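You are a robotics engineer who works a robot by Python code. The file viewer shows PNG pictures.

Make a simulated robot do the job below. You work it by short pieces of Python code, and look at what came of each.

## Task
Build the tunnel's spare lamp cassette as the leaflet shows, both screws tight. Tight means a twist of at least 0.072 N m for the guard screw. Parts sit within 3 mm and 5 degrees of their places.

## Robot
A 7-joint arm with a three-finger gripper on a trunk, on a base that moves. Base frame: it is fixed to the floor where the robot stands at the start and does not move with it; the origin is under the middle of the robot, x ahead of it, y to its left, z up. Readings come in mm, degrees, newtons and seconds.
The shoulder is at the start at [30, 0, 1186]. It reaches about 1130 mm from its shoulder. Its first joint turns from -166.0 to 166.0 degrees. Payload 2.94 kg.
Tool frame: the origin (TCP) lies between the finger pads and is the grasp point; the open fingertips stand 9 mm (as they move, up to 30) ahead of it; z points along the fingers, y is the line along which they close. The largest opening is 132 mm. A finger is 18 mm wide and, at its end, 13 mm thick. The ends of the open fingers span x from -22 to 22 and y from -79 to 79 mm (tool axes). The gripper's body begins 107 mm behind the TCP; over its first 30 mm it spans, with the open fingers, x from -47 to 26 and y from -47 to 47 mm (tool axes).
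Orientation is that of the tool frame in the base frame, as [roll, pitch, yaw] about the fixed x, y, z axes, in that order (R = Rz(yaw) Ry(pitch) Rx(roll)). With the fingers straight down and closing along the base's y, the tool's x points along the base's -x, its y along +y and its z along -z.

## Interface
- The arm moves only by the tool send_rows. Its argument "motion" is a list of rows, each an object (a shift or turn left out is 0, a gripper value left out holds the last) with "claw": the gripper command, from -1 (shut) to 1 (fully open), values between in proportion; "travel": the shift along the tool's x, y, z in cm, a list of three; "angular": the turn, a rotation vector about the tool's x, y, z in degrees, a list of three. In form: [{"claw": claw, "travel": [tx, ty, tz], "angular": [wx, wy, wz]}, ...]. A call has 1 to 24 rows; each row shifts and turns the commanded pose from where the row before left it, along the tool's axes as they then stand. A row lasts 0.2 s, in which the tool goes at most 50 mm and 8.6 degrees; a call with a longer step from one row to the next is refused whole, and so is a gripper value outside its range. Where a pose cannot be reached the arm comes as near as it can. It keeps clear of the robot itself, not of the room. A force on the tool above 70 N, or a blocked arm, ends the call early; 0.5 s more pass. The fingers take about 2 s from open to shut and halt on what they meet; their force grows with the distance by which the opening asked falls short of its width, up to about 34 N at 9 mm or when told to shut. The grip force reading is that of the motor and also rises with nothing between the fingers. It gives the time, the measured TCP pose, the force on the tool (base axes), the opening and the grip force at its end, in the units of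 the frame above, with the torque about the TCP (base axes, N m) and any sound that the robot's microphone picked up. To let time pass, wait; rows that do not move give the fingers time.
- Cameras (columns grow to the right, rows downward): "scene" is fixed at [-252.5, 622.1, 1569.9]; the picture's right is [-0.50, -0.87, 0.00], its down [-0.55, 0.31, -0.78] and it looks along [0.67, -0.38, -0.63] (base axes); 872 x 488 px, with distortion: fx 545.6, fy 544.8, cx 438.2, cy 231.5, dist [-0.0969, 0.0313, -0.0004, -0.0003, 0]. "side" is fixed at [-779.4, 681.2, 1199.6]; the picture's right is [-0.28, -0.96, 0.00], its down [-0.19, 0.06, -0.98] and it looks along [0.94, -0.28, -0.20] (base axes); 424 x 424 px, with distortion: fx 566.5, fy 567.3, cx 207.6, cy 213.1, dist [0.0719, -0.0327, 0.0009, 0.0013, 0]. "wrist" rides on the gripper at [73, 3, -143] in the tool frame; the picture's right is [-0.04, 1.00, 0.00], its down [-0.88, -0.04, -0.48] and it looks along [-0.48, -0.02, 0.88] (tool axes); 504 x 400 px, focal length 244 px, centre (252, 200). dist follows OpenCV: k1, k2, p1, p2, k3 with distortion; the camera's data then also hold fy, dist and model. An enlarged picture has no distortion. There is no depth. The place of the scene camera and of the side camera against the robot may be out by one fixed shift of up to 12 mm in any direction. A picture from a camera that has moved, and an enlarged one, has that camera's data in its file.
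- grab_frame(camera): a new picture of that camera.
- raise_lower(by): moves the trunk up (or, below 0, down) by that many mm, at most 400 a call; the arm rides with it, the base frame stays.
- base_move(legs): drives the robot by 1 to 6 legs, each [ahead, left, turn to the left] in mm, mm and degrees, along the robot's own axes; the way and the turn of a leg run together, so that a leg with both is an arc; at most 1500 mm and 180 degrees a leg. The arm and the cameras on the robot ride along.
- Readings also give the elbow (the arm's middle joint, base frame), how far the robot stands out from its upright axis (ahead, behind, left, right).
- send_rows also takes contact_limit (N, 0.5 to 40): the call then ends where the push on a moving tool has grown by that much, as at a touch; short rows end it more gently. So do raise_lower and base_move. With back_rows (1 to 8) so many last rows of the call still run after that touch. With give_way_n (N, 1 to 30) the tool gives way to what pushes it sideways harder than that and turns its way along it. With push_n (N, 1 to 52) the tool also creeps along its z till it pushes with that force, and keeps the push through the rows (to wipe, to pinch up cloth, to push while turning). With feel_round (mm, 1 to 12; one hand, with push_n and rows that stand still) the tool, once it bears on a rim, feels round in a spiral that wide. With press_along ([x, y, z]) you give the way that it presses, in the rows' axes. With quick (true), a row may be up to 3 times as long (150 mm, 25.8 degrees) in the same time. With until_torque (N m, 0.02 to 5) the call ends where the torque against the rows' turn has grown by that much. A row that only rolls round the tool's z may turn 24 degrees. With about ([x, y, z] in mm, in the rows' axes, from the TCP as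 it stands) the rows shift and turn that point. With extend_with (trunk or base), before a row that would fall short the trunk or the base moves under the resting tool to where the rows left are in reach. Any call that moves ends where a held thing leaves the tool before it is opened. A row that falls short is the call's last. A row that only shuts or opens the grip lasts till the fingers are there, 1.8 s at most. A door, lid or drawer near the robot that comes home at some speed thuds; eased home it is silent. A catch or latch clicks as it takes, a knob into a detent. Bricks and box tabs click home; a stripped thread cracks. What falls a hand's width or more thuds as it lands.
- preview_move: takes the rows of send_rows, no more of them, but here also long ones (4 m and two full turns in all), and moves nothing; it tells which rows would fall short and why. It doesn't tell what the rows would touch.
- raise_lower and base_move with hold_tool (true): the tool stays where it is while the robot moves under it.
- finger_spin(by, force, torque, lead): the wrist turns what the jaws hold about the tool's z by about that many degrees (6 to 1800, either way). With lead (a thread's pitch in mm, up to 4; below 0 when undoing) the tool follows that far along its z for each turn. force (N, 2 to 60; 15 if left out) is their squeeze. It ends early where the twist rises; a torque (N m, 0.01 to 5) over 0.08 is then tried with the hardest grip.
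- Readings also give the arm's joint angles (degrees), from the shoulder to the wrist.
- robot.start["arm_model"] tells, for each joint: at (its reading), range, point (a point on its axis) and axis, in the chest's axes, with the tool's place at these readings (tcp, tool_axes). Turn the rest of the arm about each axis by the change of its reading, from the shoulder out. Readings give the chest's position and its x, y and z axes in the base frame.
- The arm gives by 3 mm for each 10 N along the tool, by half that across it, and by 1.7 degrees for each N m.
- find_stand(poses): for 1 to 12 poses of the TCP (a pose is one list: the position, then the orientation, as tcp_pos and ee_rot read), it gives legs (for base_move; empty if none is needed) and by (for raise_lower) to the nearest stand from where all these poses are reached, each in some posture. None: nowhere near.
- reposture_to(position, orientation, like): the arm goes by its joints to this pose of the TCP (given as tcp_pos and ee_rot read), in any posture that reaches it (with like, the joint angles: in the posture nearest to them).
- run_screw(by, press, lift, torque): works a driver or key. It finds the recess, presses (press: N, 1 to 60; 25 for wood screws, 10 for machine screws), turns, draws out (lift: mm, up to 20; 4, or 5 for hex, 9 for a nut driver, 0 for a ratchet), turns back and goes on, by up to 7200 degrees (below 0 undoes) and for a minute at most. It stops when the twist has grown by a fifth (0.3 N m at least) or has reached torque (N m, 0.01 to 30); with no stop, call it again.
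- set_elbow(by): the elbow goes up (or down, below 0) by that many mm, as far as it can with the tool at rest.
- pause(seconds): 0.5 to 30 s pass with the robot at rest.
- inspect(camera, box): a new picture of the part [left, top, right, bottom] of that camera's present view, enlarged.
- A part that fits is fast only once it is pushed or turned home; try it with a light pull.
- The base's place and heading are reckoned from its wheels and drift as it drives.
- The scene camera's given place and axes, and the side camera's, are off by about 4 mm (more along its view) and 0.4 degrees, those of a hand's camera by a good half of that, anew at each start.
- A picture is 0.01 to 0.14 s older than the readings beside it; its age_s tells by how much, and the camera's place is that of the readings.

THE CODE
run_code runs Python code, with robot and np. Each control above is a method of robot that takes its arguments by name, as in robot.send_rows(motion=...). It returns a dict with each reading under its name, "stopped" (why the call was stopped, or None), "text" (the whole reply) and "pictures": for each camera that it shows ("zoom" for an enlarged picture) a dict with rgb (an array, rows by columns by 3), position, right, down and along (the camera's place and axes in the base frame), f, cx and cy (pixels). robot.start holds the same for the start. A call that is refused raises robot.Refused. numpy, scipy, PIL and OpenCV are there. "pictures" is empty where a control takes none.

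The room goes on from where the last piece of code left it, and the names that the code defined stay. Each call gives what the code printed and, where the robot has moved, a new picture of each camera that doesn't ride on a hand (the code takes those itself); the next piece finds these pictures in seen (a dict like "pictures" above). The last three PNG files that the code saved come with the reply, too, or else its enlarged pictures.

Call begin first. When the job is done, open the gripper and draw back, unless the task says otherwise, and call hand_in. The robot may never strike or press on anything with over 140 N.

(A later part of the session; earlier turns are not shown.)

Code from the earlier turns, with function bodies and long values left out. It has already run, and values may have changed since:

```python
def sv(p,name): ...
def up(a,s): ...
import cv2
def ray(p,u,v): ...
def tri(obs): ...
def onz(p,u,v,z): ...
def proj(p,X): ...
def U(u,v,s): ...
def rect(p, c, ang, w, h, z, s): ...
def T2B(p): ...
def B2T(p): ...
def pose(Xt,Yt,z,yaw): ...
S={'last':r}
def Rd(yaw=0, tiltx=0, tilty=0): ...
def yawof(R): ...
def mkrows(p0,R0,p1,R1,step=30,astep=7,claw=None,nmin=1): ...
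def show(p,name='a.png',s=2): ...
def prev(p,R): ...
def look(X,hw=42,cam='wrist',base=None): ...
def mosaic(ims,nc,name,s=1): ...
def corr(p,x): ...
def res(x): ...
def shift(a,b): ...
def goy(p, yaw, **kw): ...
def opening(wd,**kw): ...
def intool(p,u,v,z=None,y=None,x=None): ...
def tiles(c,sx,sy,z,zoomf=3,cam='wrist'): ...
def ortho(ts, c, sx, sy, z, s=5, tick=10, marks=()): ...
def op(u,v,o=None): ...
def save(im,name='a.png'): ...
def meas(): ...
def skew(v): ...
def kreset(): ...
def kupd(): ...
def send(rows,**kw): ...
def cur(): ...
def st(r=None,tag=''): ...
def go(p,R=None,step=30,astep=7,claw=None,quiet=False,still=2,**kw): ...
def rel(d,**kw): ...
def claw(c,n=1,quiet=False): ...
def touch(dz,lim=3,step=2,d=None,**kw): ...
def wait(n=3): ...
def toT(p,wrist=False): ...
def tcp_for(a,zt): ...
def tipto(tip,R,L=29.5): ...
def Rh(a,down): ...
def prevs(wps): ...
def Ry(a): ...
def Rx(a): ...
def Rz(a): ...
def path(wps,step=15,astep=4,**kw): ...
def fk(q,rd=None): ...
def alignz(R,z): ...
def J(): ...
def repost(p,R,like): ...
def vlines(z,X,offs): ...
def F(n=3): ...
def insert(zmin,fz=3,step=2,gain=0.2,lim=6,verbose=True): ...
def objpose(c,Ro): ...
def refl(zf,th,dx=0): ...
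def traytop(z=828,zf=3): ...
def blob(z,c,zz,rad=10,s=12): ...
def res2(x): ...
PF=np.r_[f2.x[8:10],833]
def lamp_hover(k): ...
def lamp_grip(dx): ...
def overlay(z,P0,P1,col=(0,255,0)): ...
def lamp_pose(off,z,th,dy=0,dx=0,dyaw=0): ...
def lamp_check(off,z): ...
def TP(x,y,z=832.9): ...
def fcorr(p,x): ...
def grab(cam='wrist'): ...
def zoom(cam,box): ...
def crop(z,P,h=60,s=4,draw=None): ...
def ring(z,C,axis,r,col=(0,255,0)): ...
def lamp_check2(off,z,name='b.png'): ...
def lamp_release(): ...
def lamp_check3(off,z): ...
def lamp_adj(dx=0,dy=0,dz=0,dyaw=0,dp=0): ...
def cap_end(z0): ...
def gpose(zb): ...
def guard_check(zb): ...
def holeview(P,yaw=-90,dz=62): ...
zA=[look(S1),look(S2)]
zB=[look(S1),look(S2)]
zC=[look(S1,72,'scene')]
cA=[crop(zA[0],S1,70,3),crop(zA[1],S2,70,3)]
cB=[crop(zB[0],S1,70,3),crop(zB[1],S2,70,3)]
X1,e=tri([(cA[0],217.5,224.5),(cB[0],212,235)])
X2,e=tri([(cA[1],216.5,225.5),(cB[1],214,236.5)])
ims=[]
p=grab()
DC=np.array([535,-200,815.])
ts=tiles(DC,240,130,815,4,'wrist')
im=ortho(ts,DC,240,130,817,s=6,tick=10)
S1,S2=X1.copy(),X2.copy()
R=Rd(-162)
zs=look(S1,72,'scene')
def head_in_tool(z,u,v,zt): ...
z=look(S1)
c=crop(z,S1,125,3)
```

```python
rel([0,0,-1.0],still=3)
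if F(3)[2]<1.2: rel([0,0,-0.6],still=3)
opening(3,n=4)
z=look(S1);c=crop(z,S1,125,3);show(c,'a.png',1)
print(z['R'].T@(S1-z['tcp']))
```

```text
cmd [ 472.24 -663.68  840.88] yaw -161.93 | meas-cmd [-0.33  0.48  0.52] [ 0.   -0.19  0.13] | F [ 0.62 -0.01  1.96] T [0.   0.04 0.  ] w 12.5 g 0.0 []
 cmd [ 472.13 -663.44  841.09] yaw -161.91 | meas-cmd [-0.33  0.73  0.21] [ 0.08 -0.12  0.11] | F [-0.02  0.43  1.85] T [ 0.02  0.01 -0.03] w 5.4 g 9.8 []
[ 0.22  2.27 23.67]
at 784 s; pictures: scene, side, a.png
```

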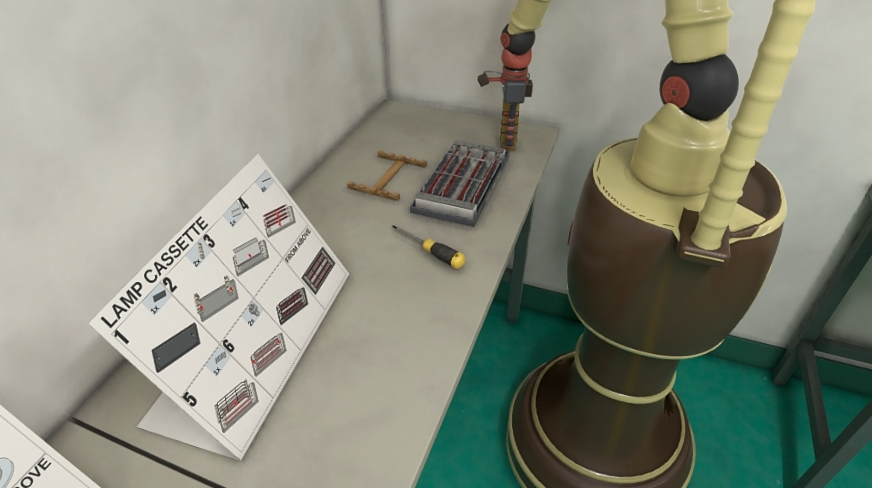

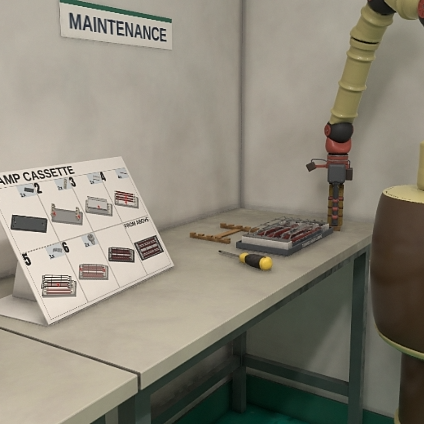

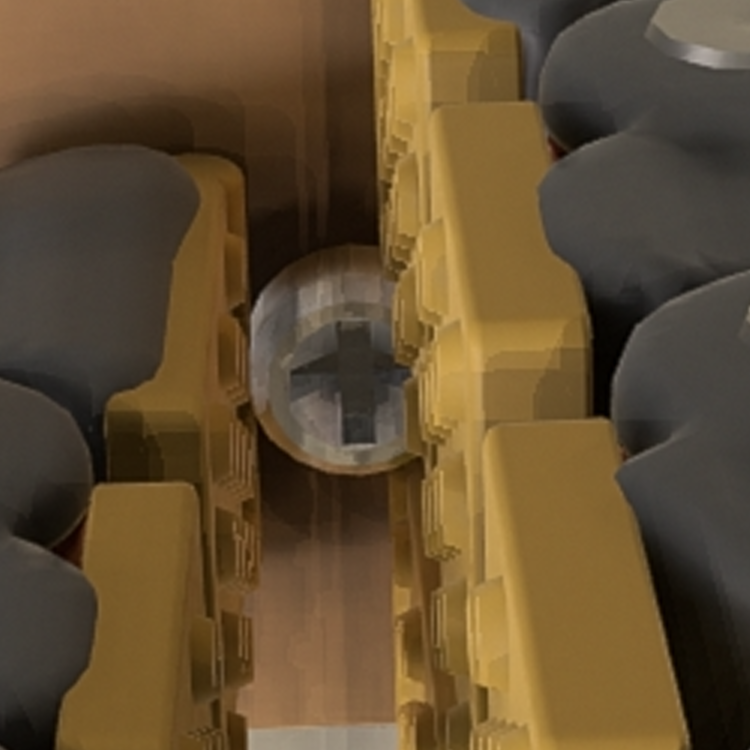

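```python
def held(h=100,s=3):
    p,R=cur();P=p+R@np.array([0,1.5,27.]);z=look(P);return z,crop(z,P,h,s)
rel([0,0,5],step=1)
z1,c1=held()
if S['last']['grasp_force']>5:
    rel([0,0,15],step=2)
z2,c2=held()
zs=look(S1+[0,0,15],72,'scene');zd=look(S1+[0,0,15],35,'side')
mosaic([c1,c2,crop(zs,S1+[0,0,15],75,4),crop(zd,S1+[0,0,15],75,4)],2,'a.png')
```

```text
cmd [ 472.03 -663.48  846.21] yaw -161.90 | meas-cmd [-0.57 -0.25  0.49] [ 0.07 -0.11  0.1 ] | F [-0.04 -0.24  0.06] T [ 0.02  0.02 -0.02] w 5.4 g 9.9 []
 cmd [ 471.89 -663.5   861.25] yaw -161.89 | meas-cmd [-0.8  -0.06  0.15] [ 0.07 -0.09  0.09] | F [0.6  0.24 0.26] T [ 0.02 -0.01  0.03] w 5.4 g 10.3 []
at 788 s; pictures: scene, side, a.png
```

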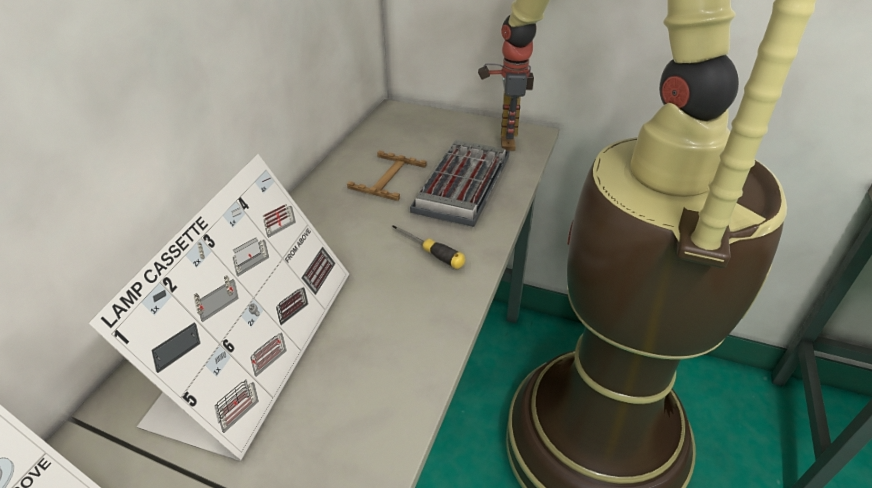

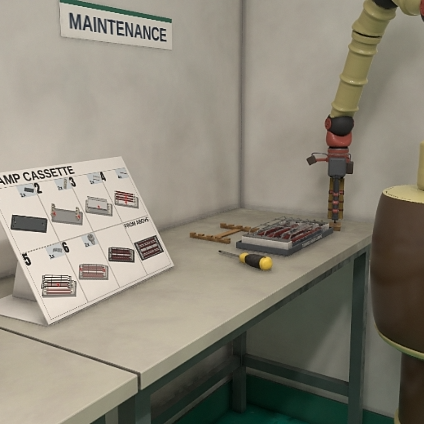

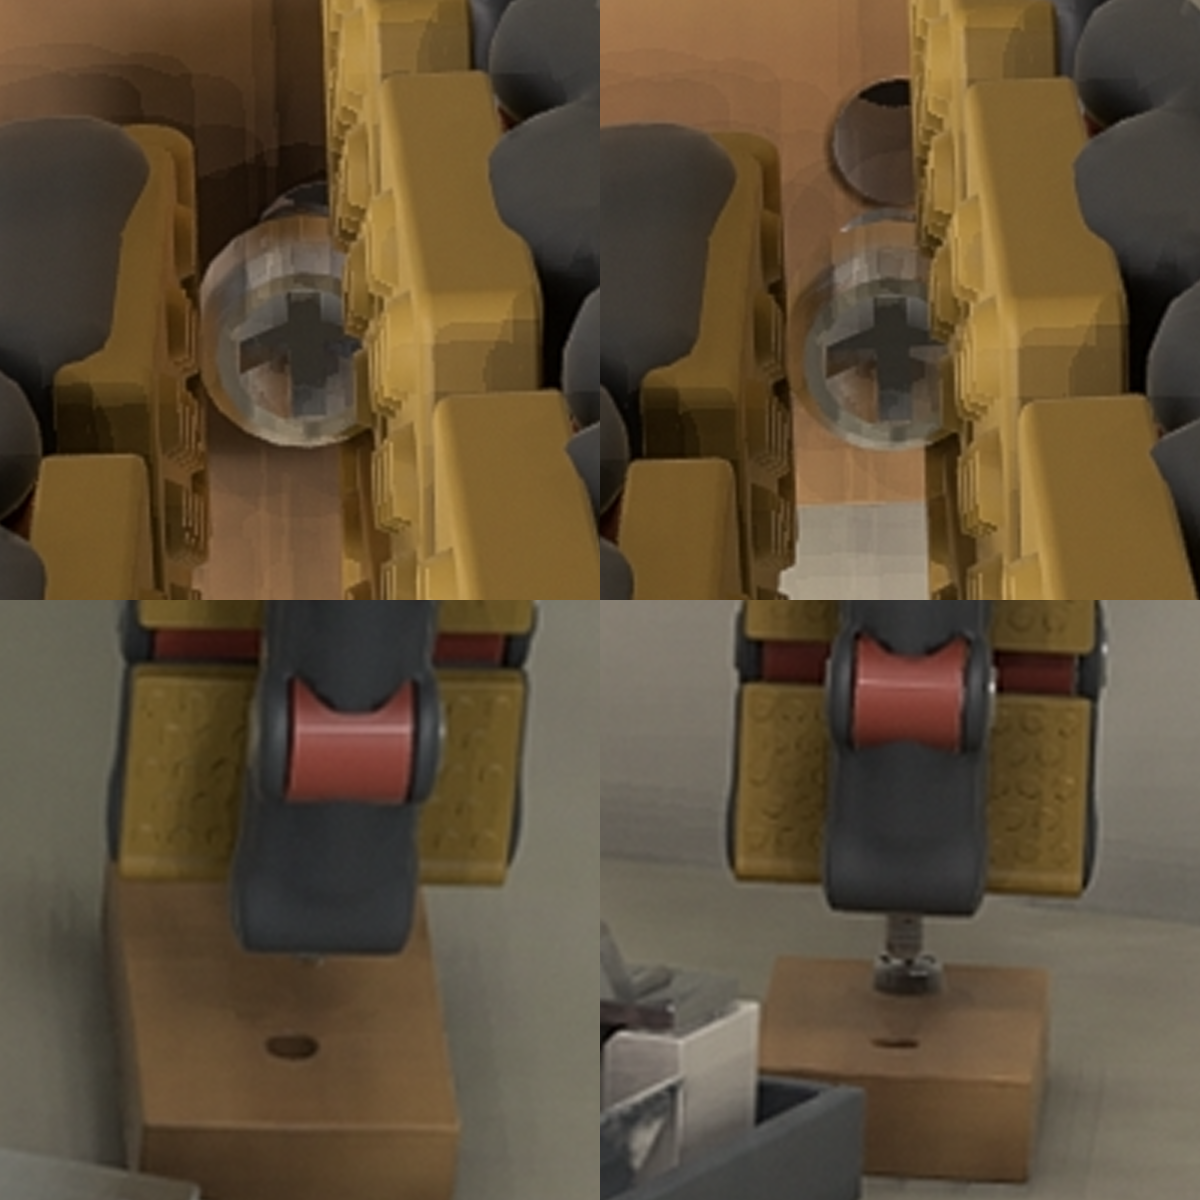

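```python
rel([0,0,25],step=5,quiet=True)
def sviews():
    p,R=cur();P=p+R@np.array([0,1.5,31.])
    zd=look(P,35,'side');zs=look(P,72,'scene');zw=look(P)
    return dict(p=p,R=R,side=crop(zd,P,40,7),scene=crop(zs,P,40,7),wrist=crop(zw,P,70,4))
V1=sviews()
go(cur()[0],Rd(-108),astep=5)
V2=sviews()
mosaic([V1['side'],V1['scene'],V1['wrist'],V2['side'],V2['scene'],V2['wrist']],3,'a.png')
```

```text
cmd [ 472.05 -663.52  886.34] yaw -108.00 | meas-cmd [ 0.74 -0.81  0.86] [ 0.08  0.25 -0.  ] | F [0.19 0.18 0.24] T [0.03 0.02 0.  ] w 5.4 g 9.2 []
at 792 s; pictures: scene, side, a.png
```

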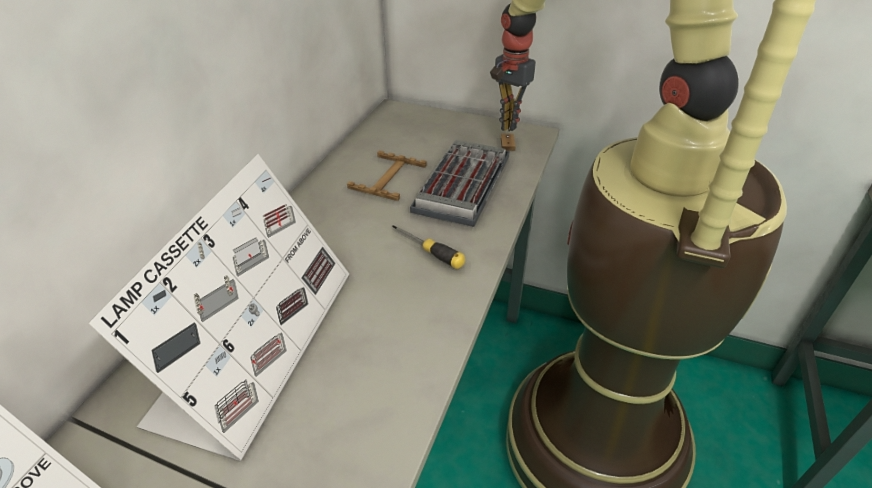

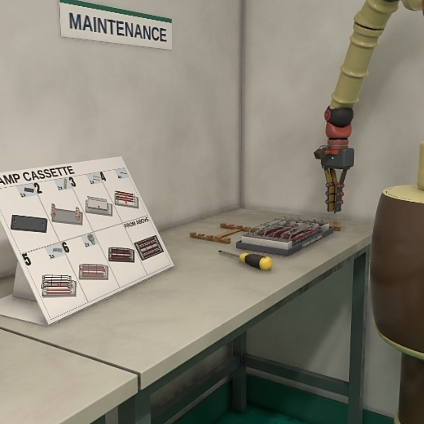

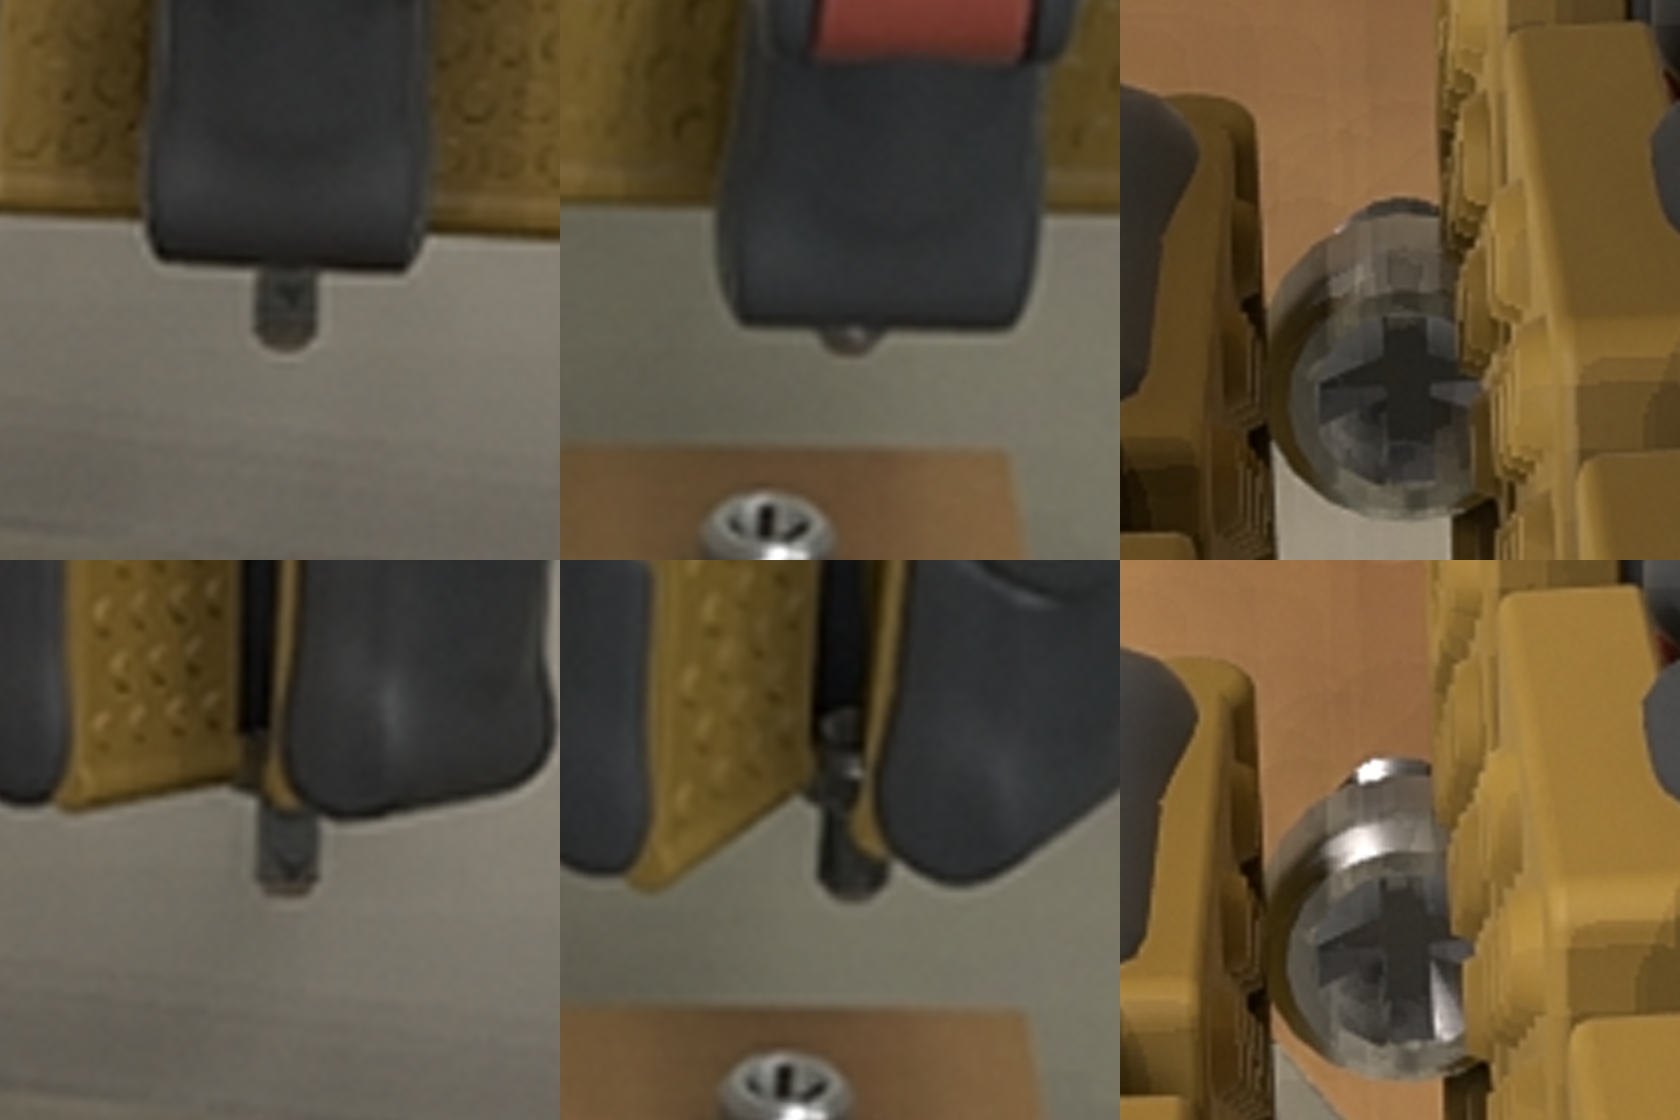

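```python
def tview(V,k):
    q=dict(V[k]);q['position']=V['R'].T@(q['position']-V['p'])
    for a in('right','down','along'): q[a]=V['R'].T@q[a]
    return q
tip,e=tri([(tview(V1,'side'),286,347),(tview(V2,'side'),289,331)]);print('tip',tip,e)
print('shank dia',(319-253)/V1['side']['f']*np.linalg.norm(V1['side']['position']-V1['p']))
print('head top',intool(V1['wrist'],283,400,z=23.3),intool(V2['wrist'],283,402,z=23.3))
print('head top side',intool(tview(V2,'side'),255,172,x=0))
R=Rd(-150)
SH=np.array([0,1.6,0.])
go(np.r_[(PF-R@SH)[:2],836+35+14],R,step=15,astep=5);print(J())
def hview(P):
    zd=look(P,35,'side');zs=look(P,72,'scene');zw=look(P)
    return dict(p=cur()[0],R=cur()[1],side=crop(zd,P,56,5),scene=crop(zs,P,56,5),wrist=crop(zw,P,93,3))
V3=hview(PF+[0,0,5])
w=V3['wrist'];w['rgb']=w['rgb'].copy();ring(w,PF,[0,0,1],2.3)
mosaic([V3['side'],V3['scene'],w],3,'a.png')
```

```text
tip [-0.71  0.99 35.39] [0.52, 0.52]
shank dia 4.98129312380496
head top [-0.27  1.48 23.3 ] [ 0.23  1.46 23.3 ]
head top side [   0.    652.91 1122.49]
 cmd [ 533.65 -581.54  885.36] yaw -149.98 | meas-cmd [0.41 0.65 0.84] [-0.07  0.27  0.08] | F [ 0.1   0.2  -0.33] T [0. 0. 0.] w 5.4 g 9.9 []
[ 27.8  16.5  39.2  94.3  -0.2  30.1 122. ]
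at 794 s; pictures: scene, side, a.png
```

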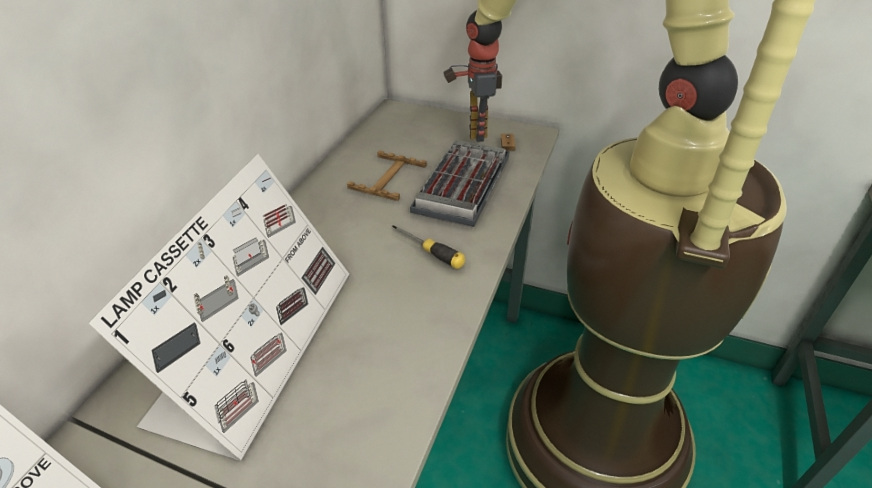

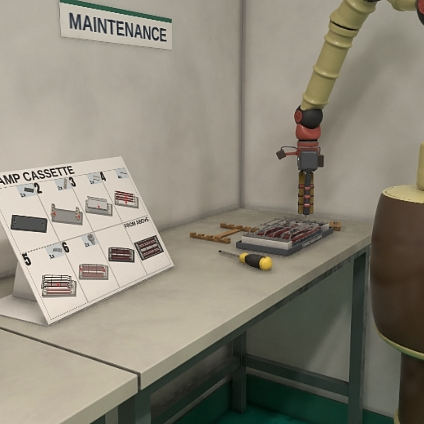

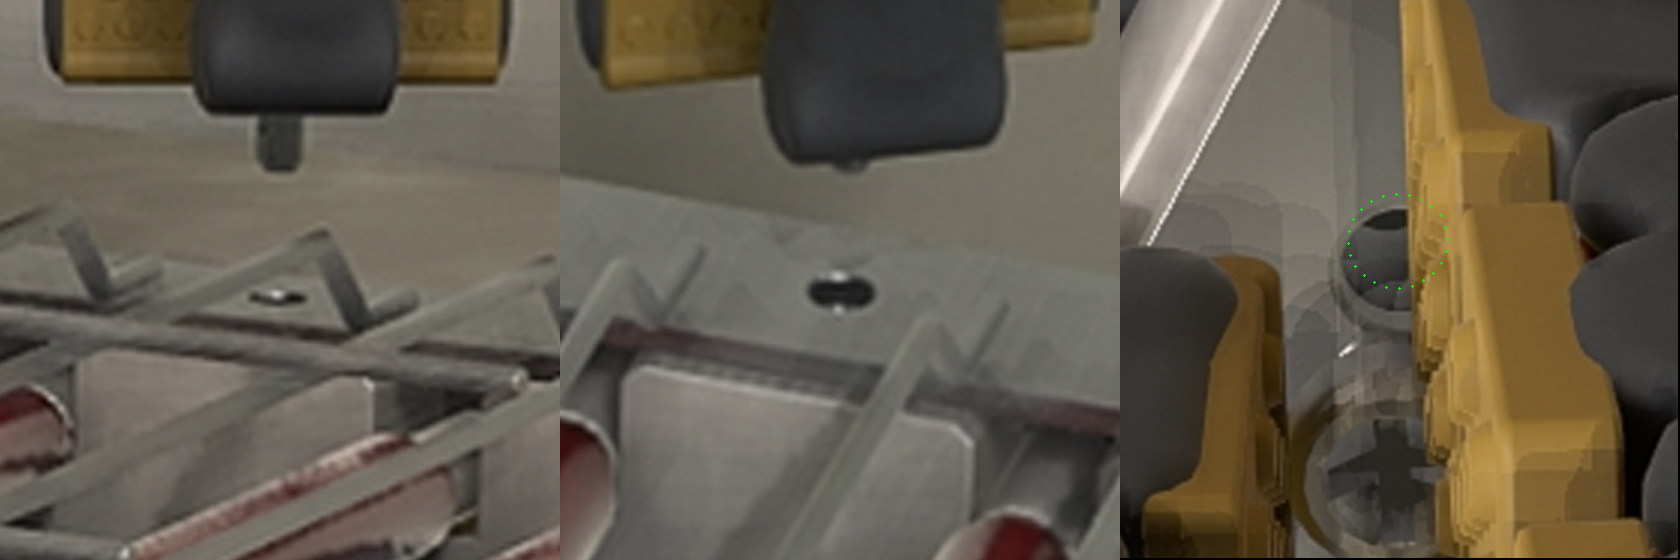

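```python
def onx(p,u,v,x):
    o,d=ray(p,u,v);return o+d*(x-o[0])/d[0]
for nm,a,b,sx in(('L end',(158,268),(140,250),14),('L low',(100,298),(95,320),14),('L up',(68,210),(58,266),14),('R end',(410,299),(440,305),-14),('R low',(360,322),(402,372),-14),('R up',(322,239),(370,320),-14)):
    X,e=tri([(V3['side'],*a),(V3['scene'],*b)])
    print(nm,X-np.r_[PF[:2],0],e,onx(V3['side'],*a,PF[0]+sx)-np.r_[PF[:2],0],onx(V3['scene'],*b,PF[0]+sx)-np.r_[PF[:2],0])
print('hole',onz(V3['scene'],282,291,836),onz(V3['side'],277,297,836),onz(V3['wrist'],276,268,836))
print('tip',onx(V3['side'],280,168,PF[0]))
```

```text
L end [ 13.66  -1.2  837.62] [0.29, 0.29] [ 14.    -1.31 837.46] [ 14.    -3.4  836.47]
L low [ 14.53  10.38 836.57] [0.59, 0.59] [ 14.    12.94 836.9 ] [ 14.    10.26 836.86]
L up [ 15.03  19.1  847.01] [0.01, 0.01] [ 14.    21.4  847.52] [ 14.    22.7  849.18]
R end [-14.2   -0.89 837.57] [0.37, 0.37] [-14.    -0.48 837.5 ] [-14.    -3.   836.53]
R low [-14.13  11.21 837.42] [0.49, 0.49] [-14.    12.09 837.4 ] [-14.     8.97 836.36]
R up [-13.38  19.92 847.4 ] [0.39, 0.39] [-14.    22.28 847.76] [-14.    20.87 848.22]
hole [ 534.47 -584.74  836.  ] [ 534.94 -584.08  836.  ] [ 534.05 -583.22  836.  ]
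tip [ 534.29 -582.4   849.79]
at 794 s; pictures: none, as the robot has not moved
```

```python
rel([-0.25,-0.2,-11.5],step=3)
V4=hview(PF+[0,0,5])
f=insert(836+35.3-4.5,fz=1.8,step=1,gain=0.15,lim=4)
V5=hview(PF+[0,0,5])
mosaic([V4['side'],V4['scene'],V4['wrist'],V5['side'],V5['scene'],V5['wrist']],3,'a.png')
```

```text
cmd [ 533.2  -581.99  873.45] yaw -149.97 | meas-cmd [-0.61 -0.81 -1.15] [-0.    0.15  0.07] | F [-0.01  0.15  0.16] T [0.04 0.03 0.  ] w 5.4 g 10.0 []
[ 533.06 -582.13  873.21] [-0.07 -0.12  0.07] [ 0.04 -0.05  0.01]
[ 533.04 -582.08  872.22] [ 0.04 -0.08 -0.17] [0.03 0.03 0.03]
[ 532.88 -581.93  871.21] [0.03 0.11 0.04] [ 0.03 -0.01 -0.01]
[ 532.53 -582.01  870.37] [ 0.3  -0.19 -0.08] [-0.02  0.03 -0.03]
[ 532.72 -581.93  869.57] [ 0.2  -0.01 -0.1 ] [ 0.02 -0.02 -0.04]
 cmd [ 532.72 -581.93  867.9 ] yaw -149.92 | meas-cmd [-0.27  0.83  0.  ] [ 0.17 -0.07  0.12] | F [ 0.9   1.85 -1.  ] T [ 0.03 -0.01 -0.04] w 5.4 g 9.5 ["stopped in row 1: the force on the tool changed by as much as was asked; the commanded pose now lies on the row's line, as far along as the tool got"]
[ 532.68 -581.81  867.9 ] [ 1.51  1.28 -0.9 ] [-0.01 -0.04  0.02]
[ 532.8  -581.47  867.47] [1.12 0.98 2.32] [ 0.04 -0.   -0.02]
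at 804 s; pictures: scene, side, a.png
```

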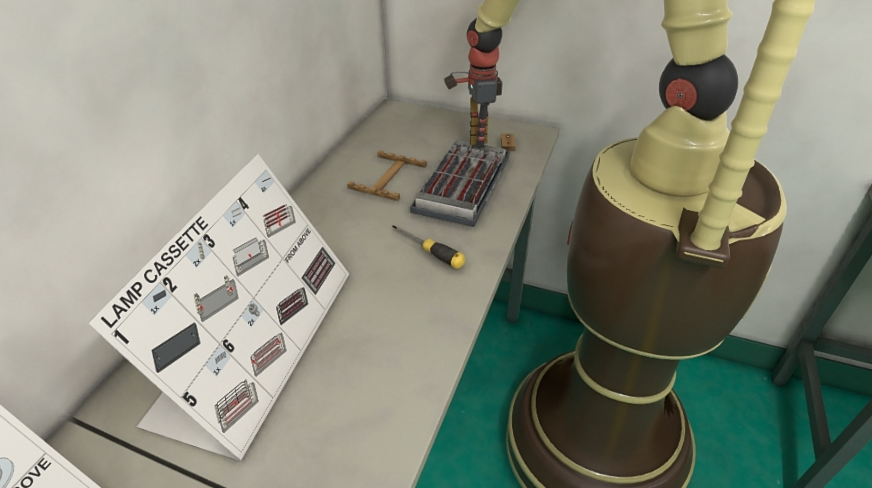

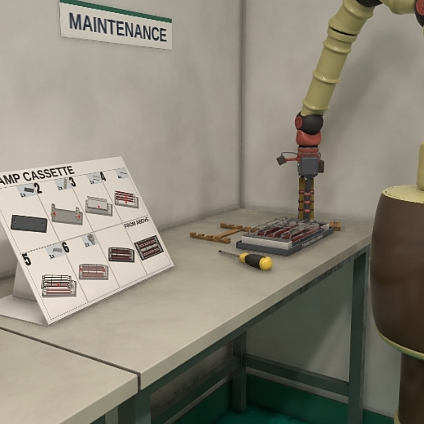

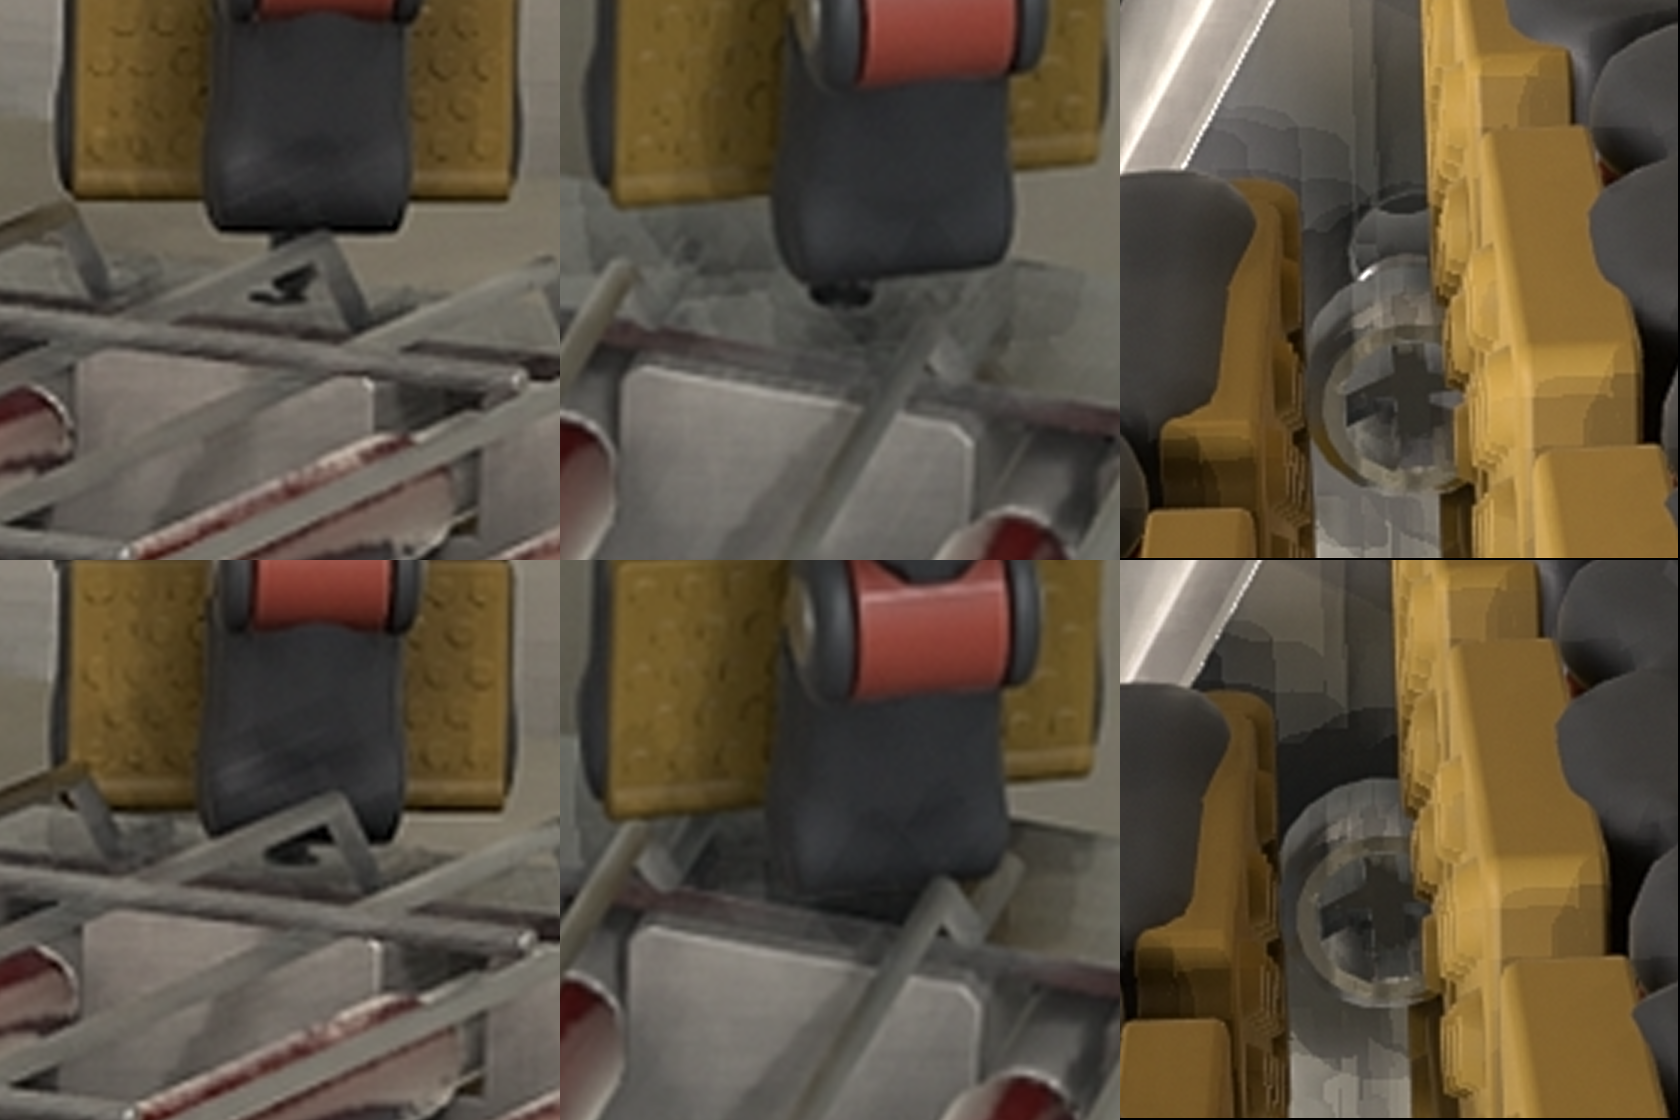

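```python
zC2=look(np.array([472.4,-664.7,817.5]),72,'scene')
a=zC[0]['rgb'].astype(np.float32);b=zC2['rgb'].astype(np.float32)
def shift(a,b,box):
    x0,y0,x1,y1=box;A=cv2.cvtColor(a[y0:y1,x0:x1],cv2.COLOR_RGB2GRAY);B=cv2.cvtColor(b[y0:y1,x0:x1],cv2.COLOR_RGB2GRAY)
    w=cv2.createHanningWindow(A.shape[::-1],cv2.CV_32F);return np.round(cv2.phaseCorrelate(A,B,w)[0],2)
for nm,box in(('tray corner',(405,290,465,370)),('tray label',(340,400,420,486)),('table corner',(690,130,790,220)),('guard R',(360,270,420,330)),('guard L',(80,225,150,290)),('holder',(380,180,490,305))):
    print(nm,shift(a,b,box))
print('px/mm',zC2['f']/np.linalg.norm(zC2['position']-PF))
d=np.stack([a.mean(2),b.mean(2),b.mean(2)],2).astype(np.uint8)
show(d,'a.png',2);show(zC2,'b.png',2);wait(4)
```

```text
tray corner [1.61 0.57]
tray label [1.3  0.33]
table corner [-0.05 -0.14]
guard R [1.71 0.73]
guard L [2.35 0.03]
holder [ -5.16 -36.71]
px/mm 2.22668097739804
 cmd [ 532.76 -581.4   867.55] yaw -149.89 | meas-cmd [-0.26  0.51  0.25] [ 0.06 -0.09  0.09] | F [1.71 0.68 2.07] T [ 0.02 -0.04 -0.04] w 4.8 g 9.3 []
at 805 s; pictures: scene, side, a.png, b.png
```

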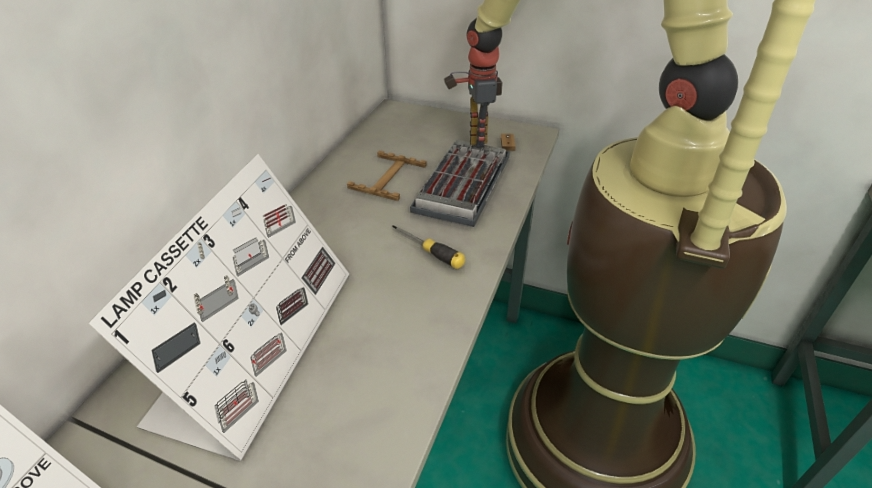

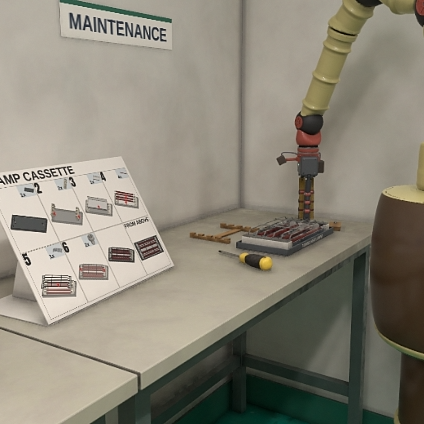

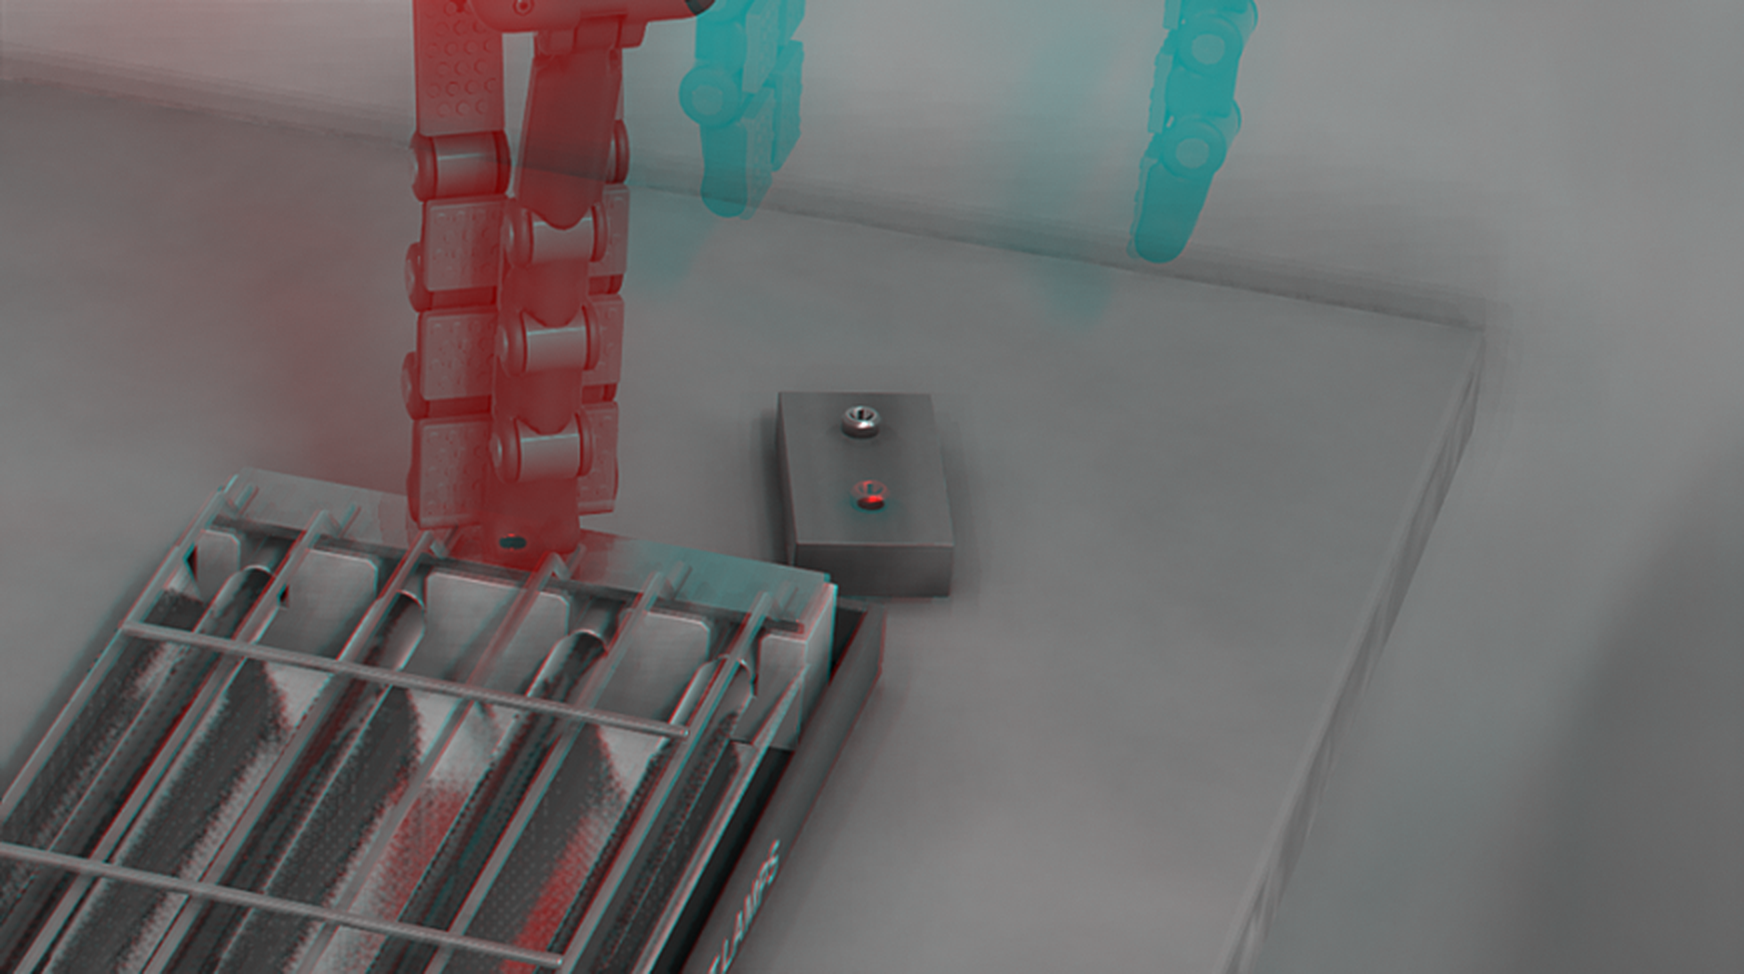

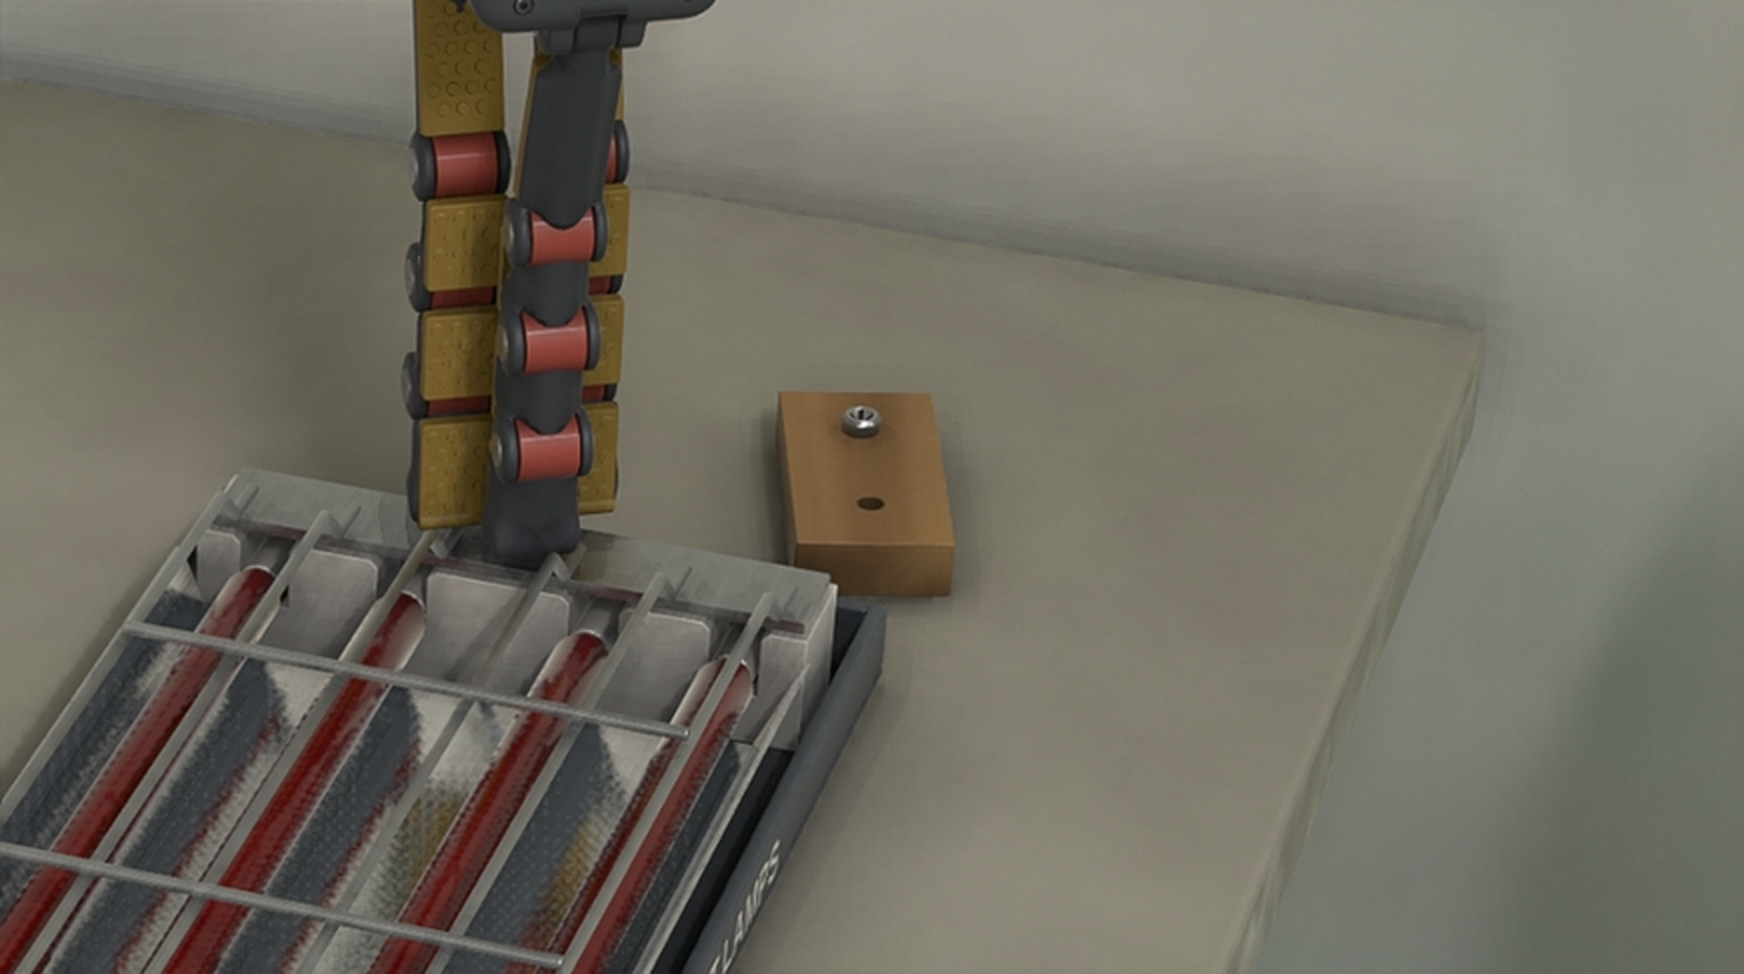

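```python
def spin(deg,c=(0,1.47),lead=0.0,step=7,still=2,**kw):
    n=int(np.ceil(abs(deg)/step));d=deg/n;a=np.radians(d)
    c=np.array(c,float);t=c-np.array([[np.cos(a),-np.sin(a)],[np.sin(a),np.cos(a)]])@c
    rows=[{'travel':[float(t[0]/10),float(t[1]/10),float(lead*d/360/10)],'angular':[0,0,float(d)]}]*n+[{}]*still
    for i in range(0,len(rows),24):
        r=send(rows[i:i+24],**kw)
        if r['stopped'] or 'short' in r['text']: st();break
    return r
def FT(n=4):
    f=[];t=[]
    for i in range(n):
        r=send([{}]);f.append(B2T(r['mean force'] if 'mean force' in r else r['force']));t.append(B2T(r['wrist_torque']))
    return np.mean(f,0),np.mean(t,0)
def nullf(fz=None,gain=0.15,n=2):
    for i in range(n):
        f=F(3);d=np.r_[np.where(np.abs(f[:2])>0.4,f[:2]*gain,0),0]
        if fz is not None and abs(f[2]-fz)>0.6: d[2]=np.clip((f[2]-fz)*0.3,-0.6,0.6)
        if np.linalg.norm(d)<0.05: break
        rel(d,quiet=True,still=1)
    return f
np.set_printoptions(precision=3)
print(nullf(2.0,n=3),FT())
spin(22,lead=0.8);print(FT(),J())
spin(20,lead=0.8);print(FT(),J());st()
V6=hview(PF+[0,0,5])
mosaic([V6['side'],V6['scene'],V6['wrist']],3,'a.png')
```

```text
[-0.829  0.474  2.84 ] (array([0.246, 2.747, 2.895]), array([ 0.029, -0.044,  0.007]))
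(array([1.395, 0.807, 2.435]), array([ 0.022, -0.032, -0.003])) [ 28.   18.   40.   93.5   0.4  28.4 143.3]
(array([2.582, 1.661, 2.262]), array([ 0.014, -0.034,  0.018])) [ 27.9  17.9  40.1  93.7   0.   28.  164. ]
 cmd [ 534.467 -580.758  867.601] yaw 168.05 | meas-cmd [ 1.487  0.107 -0.001] [-0.178 -0.204 -0.145] | F [2.387 2.083 2.17 ] T [-0.023 -0.059  0.02 ] w 3.4 g 9.0 []
at 815 s; pictures: scene, side, a.png
```

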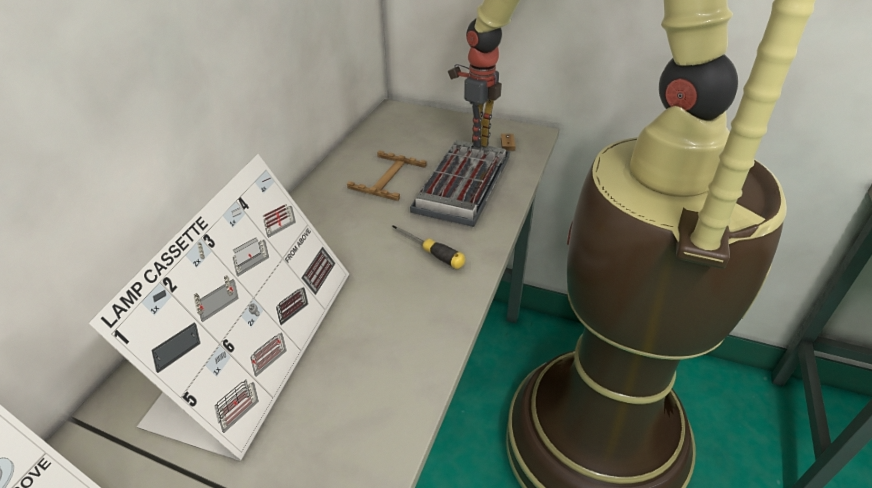

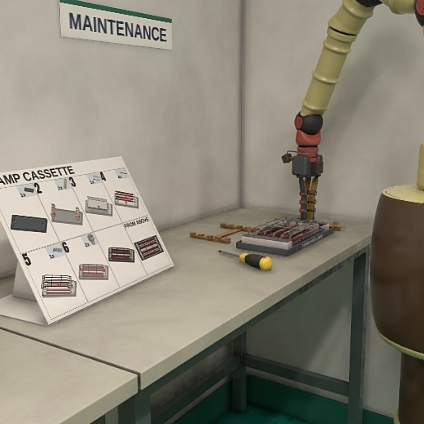

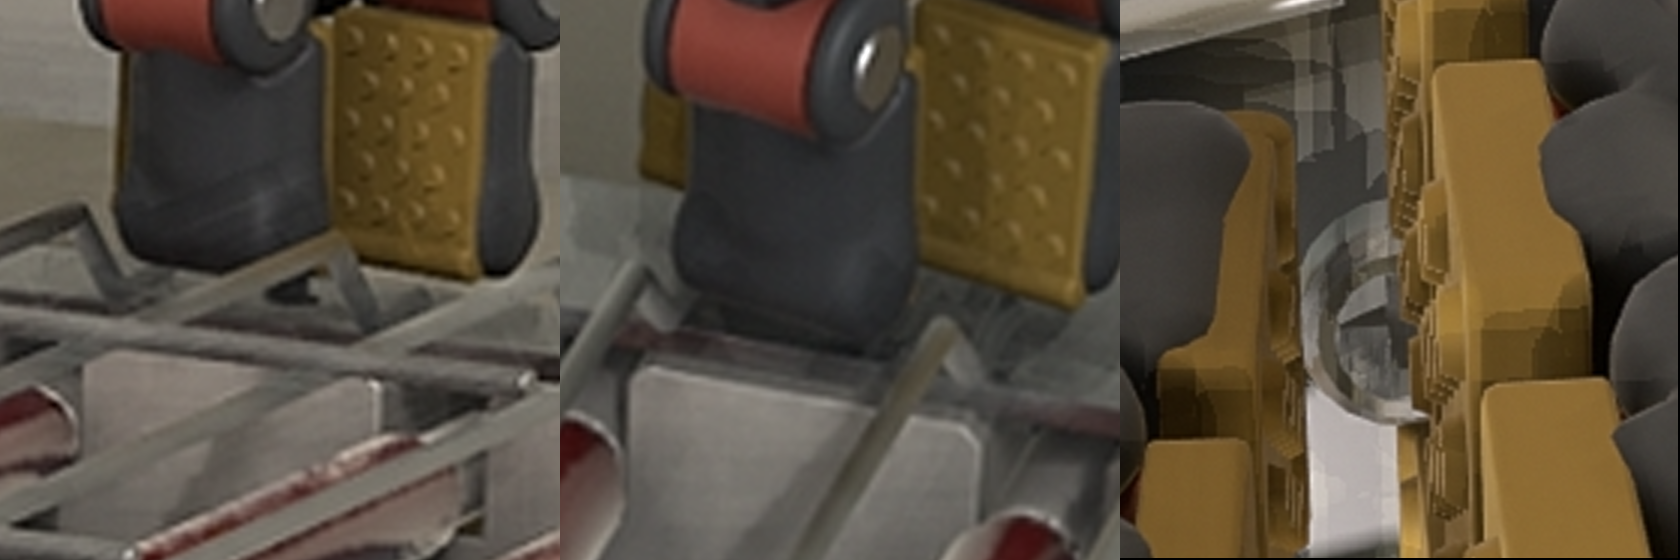

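```python
print(nullf(1.0,n=2))
opening(8,n=3);print(FT())
V7=hview(PF+[0,0,5])
opening(13,n=3);print(FT())
V8=hview(PF+[0,0,5])
mosaic([V7['side'],V7['scene'],V7['wrist'],V8['side'],V8['scene'],V8['wrist']],3,'a.png')
```

```text
[2.931 1.47  0.   ]
 cmd [ 535.775 -580.445  867.683] yaw 167.98 | meas-cmd [ 0.191 -0.347  0.317] [-0.118 -0.135 -0.175] | F [2.487 0.863 1.71 ] T [ 0.02  -0.069 -0.01 ] w 7.6 g 0.2 []
(array([1.82 , 0.656, 2.308]), array([-0.005, -0.029,  0.007]))
 cmd [ 535.848 -580.594  867.813] yaw 167.90 | meas-cmd [-1.829 -0.653  1.487] [-0.199  0.334 -0.003] | F [2.032 0.71  2.7  ] T [ 0.013 -0.063  0.01 ] w 12.4 g 0.0 []
(array([1.718, 1.133, 2.55 ]), array([-0.001, -0.044,  0.   ]))
at 822 s; pictures: scene, side, a.png
```

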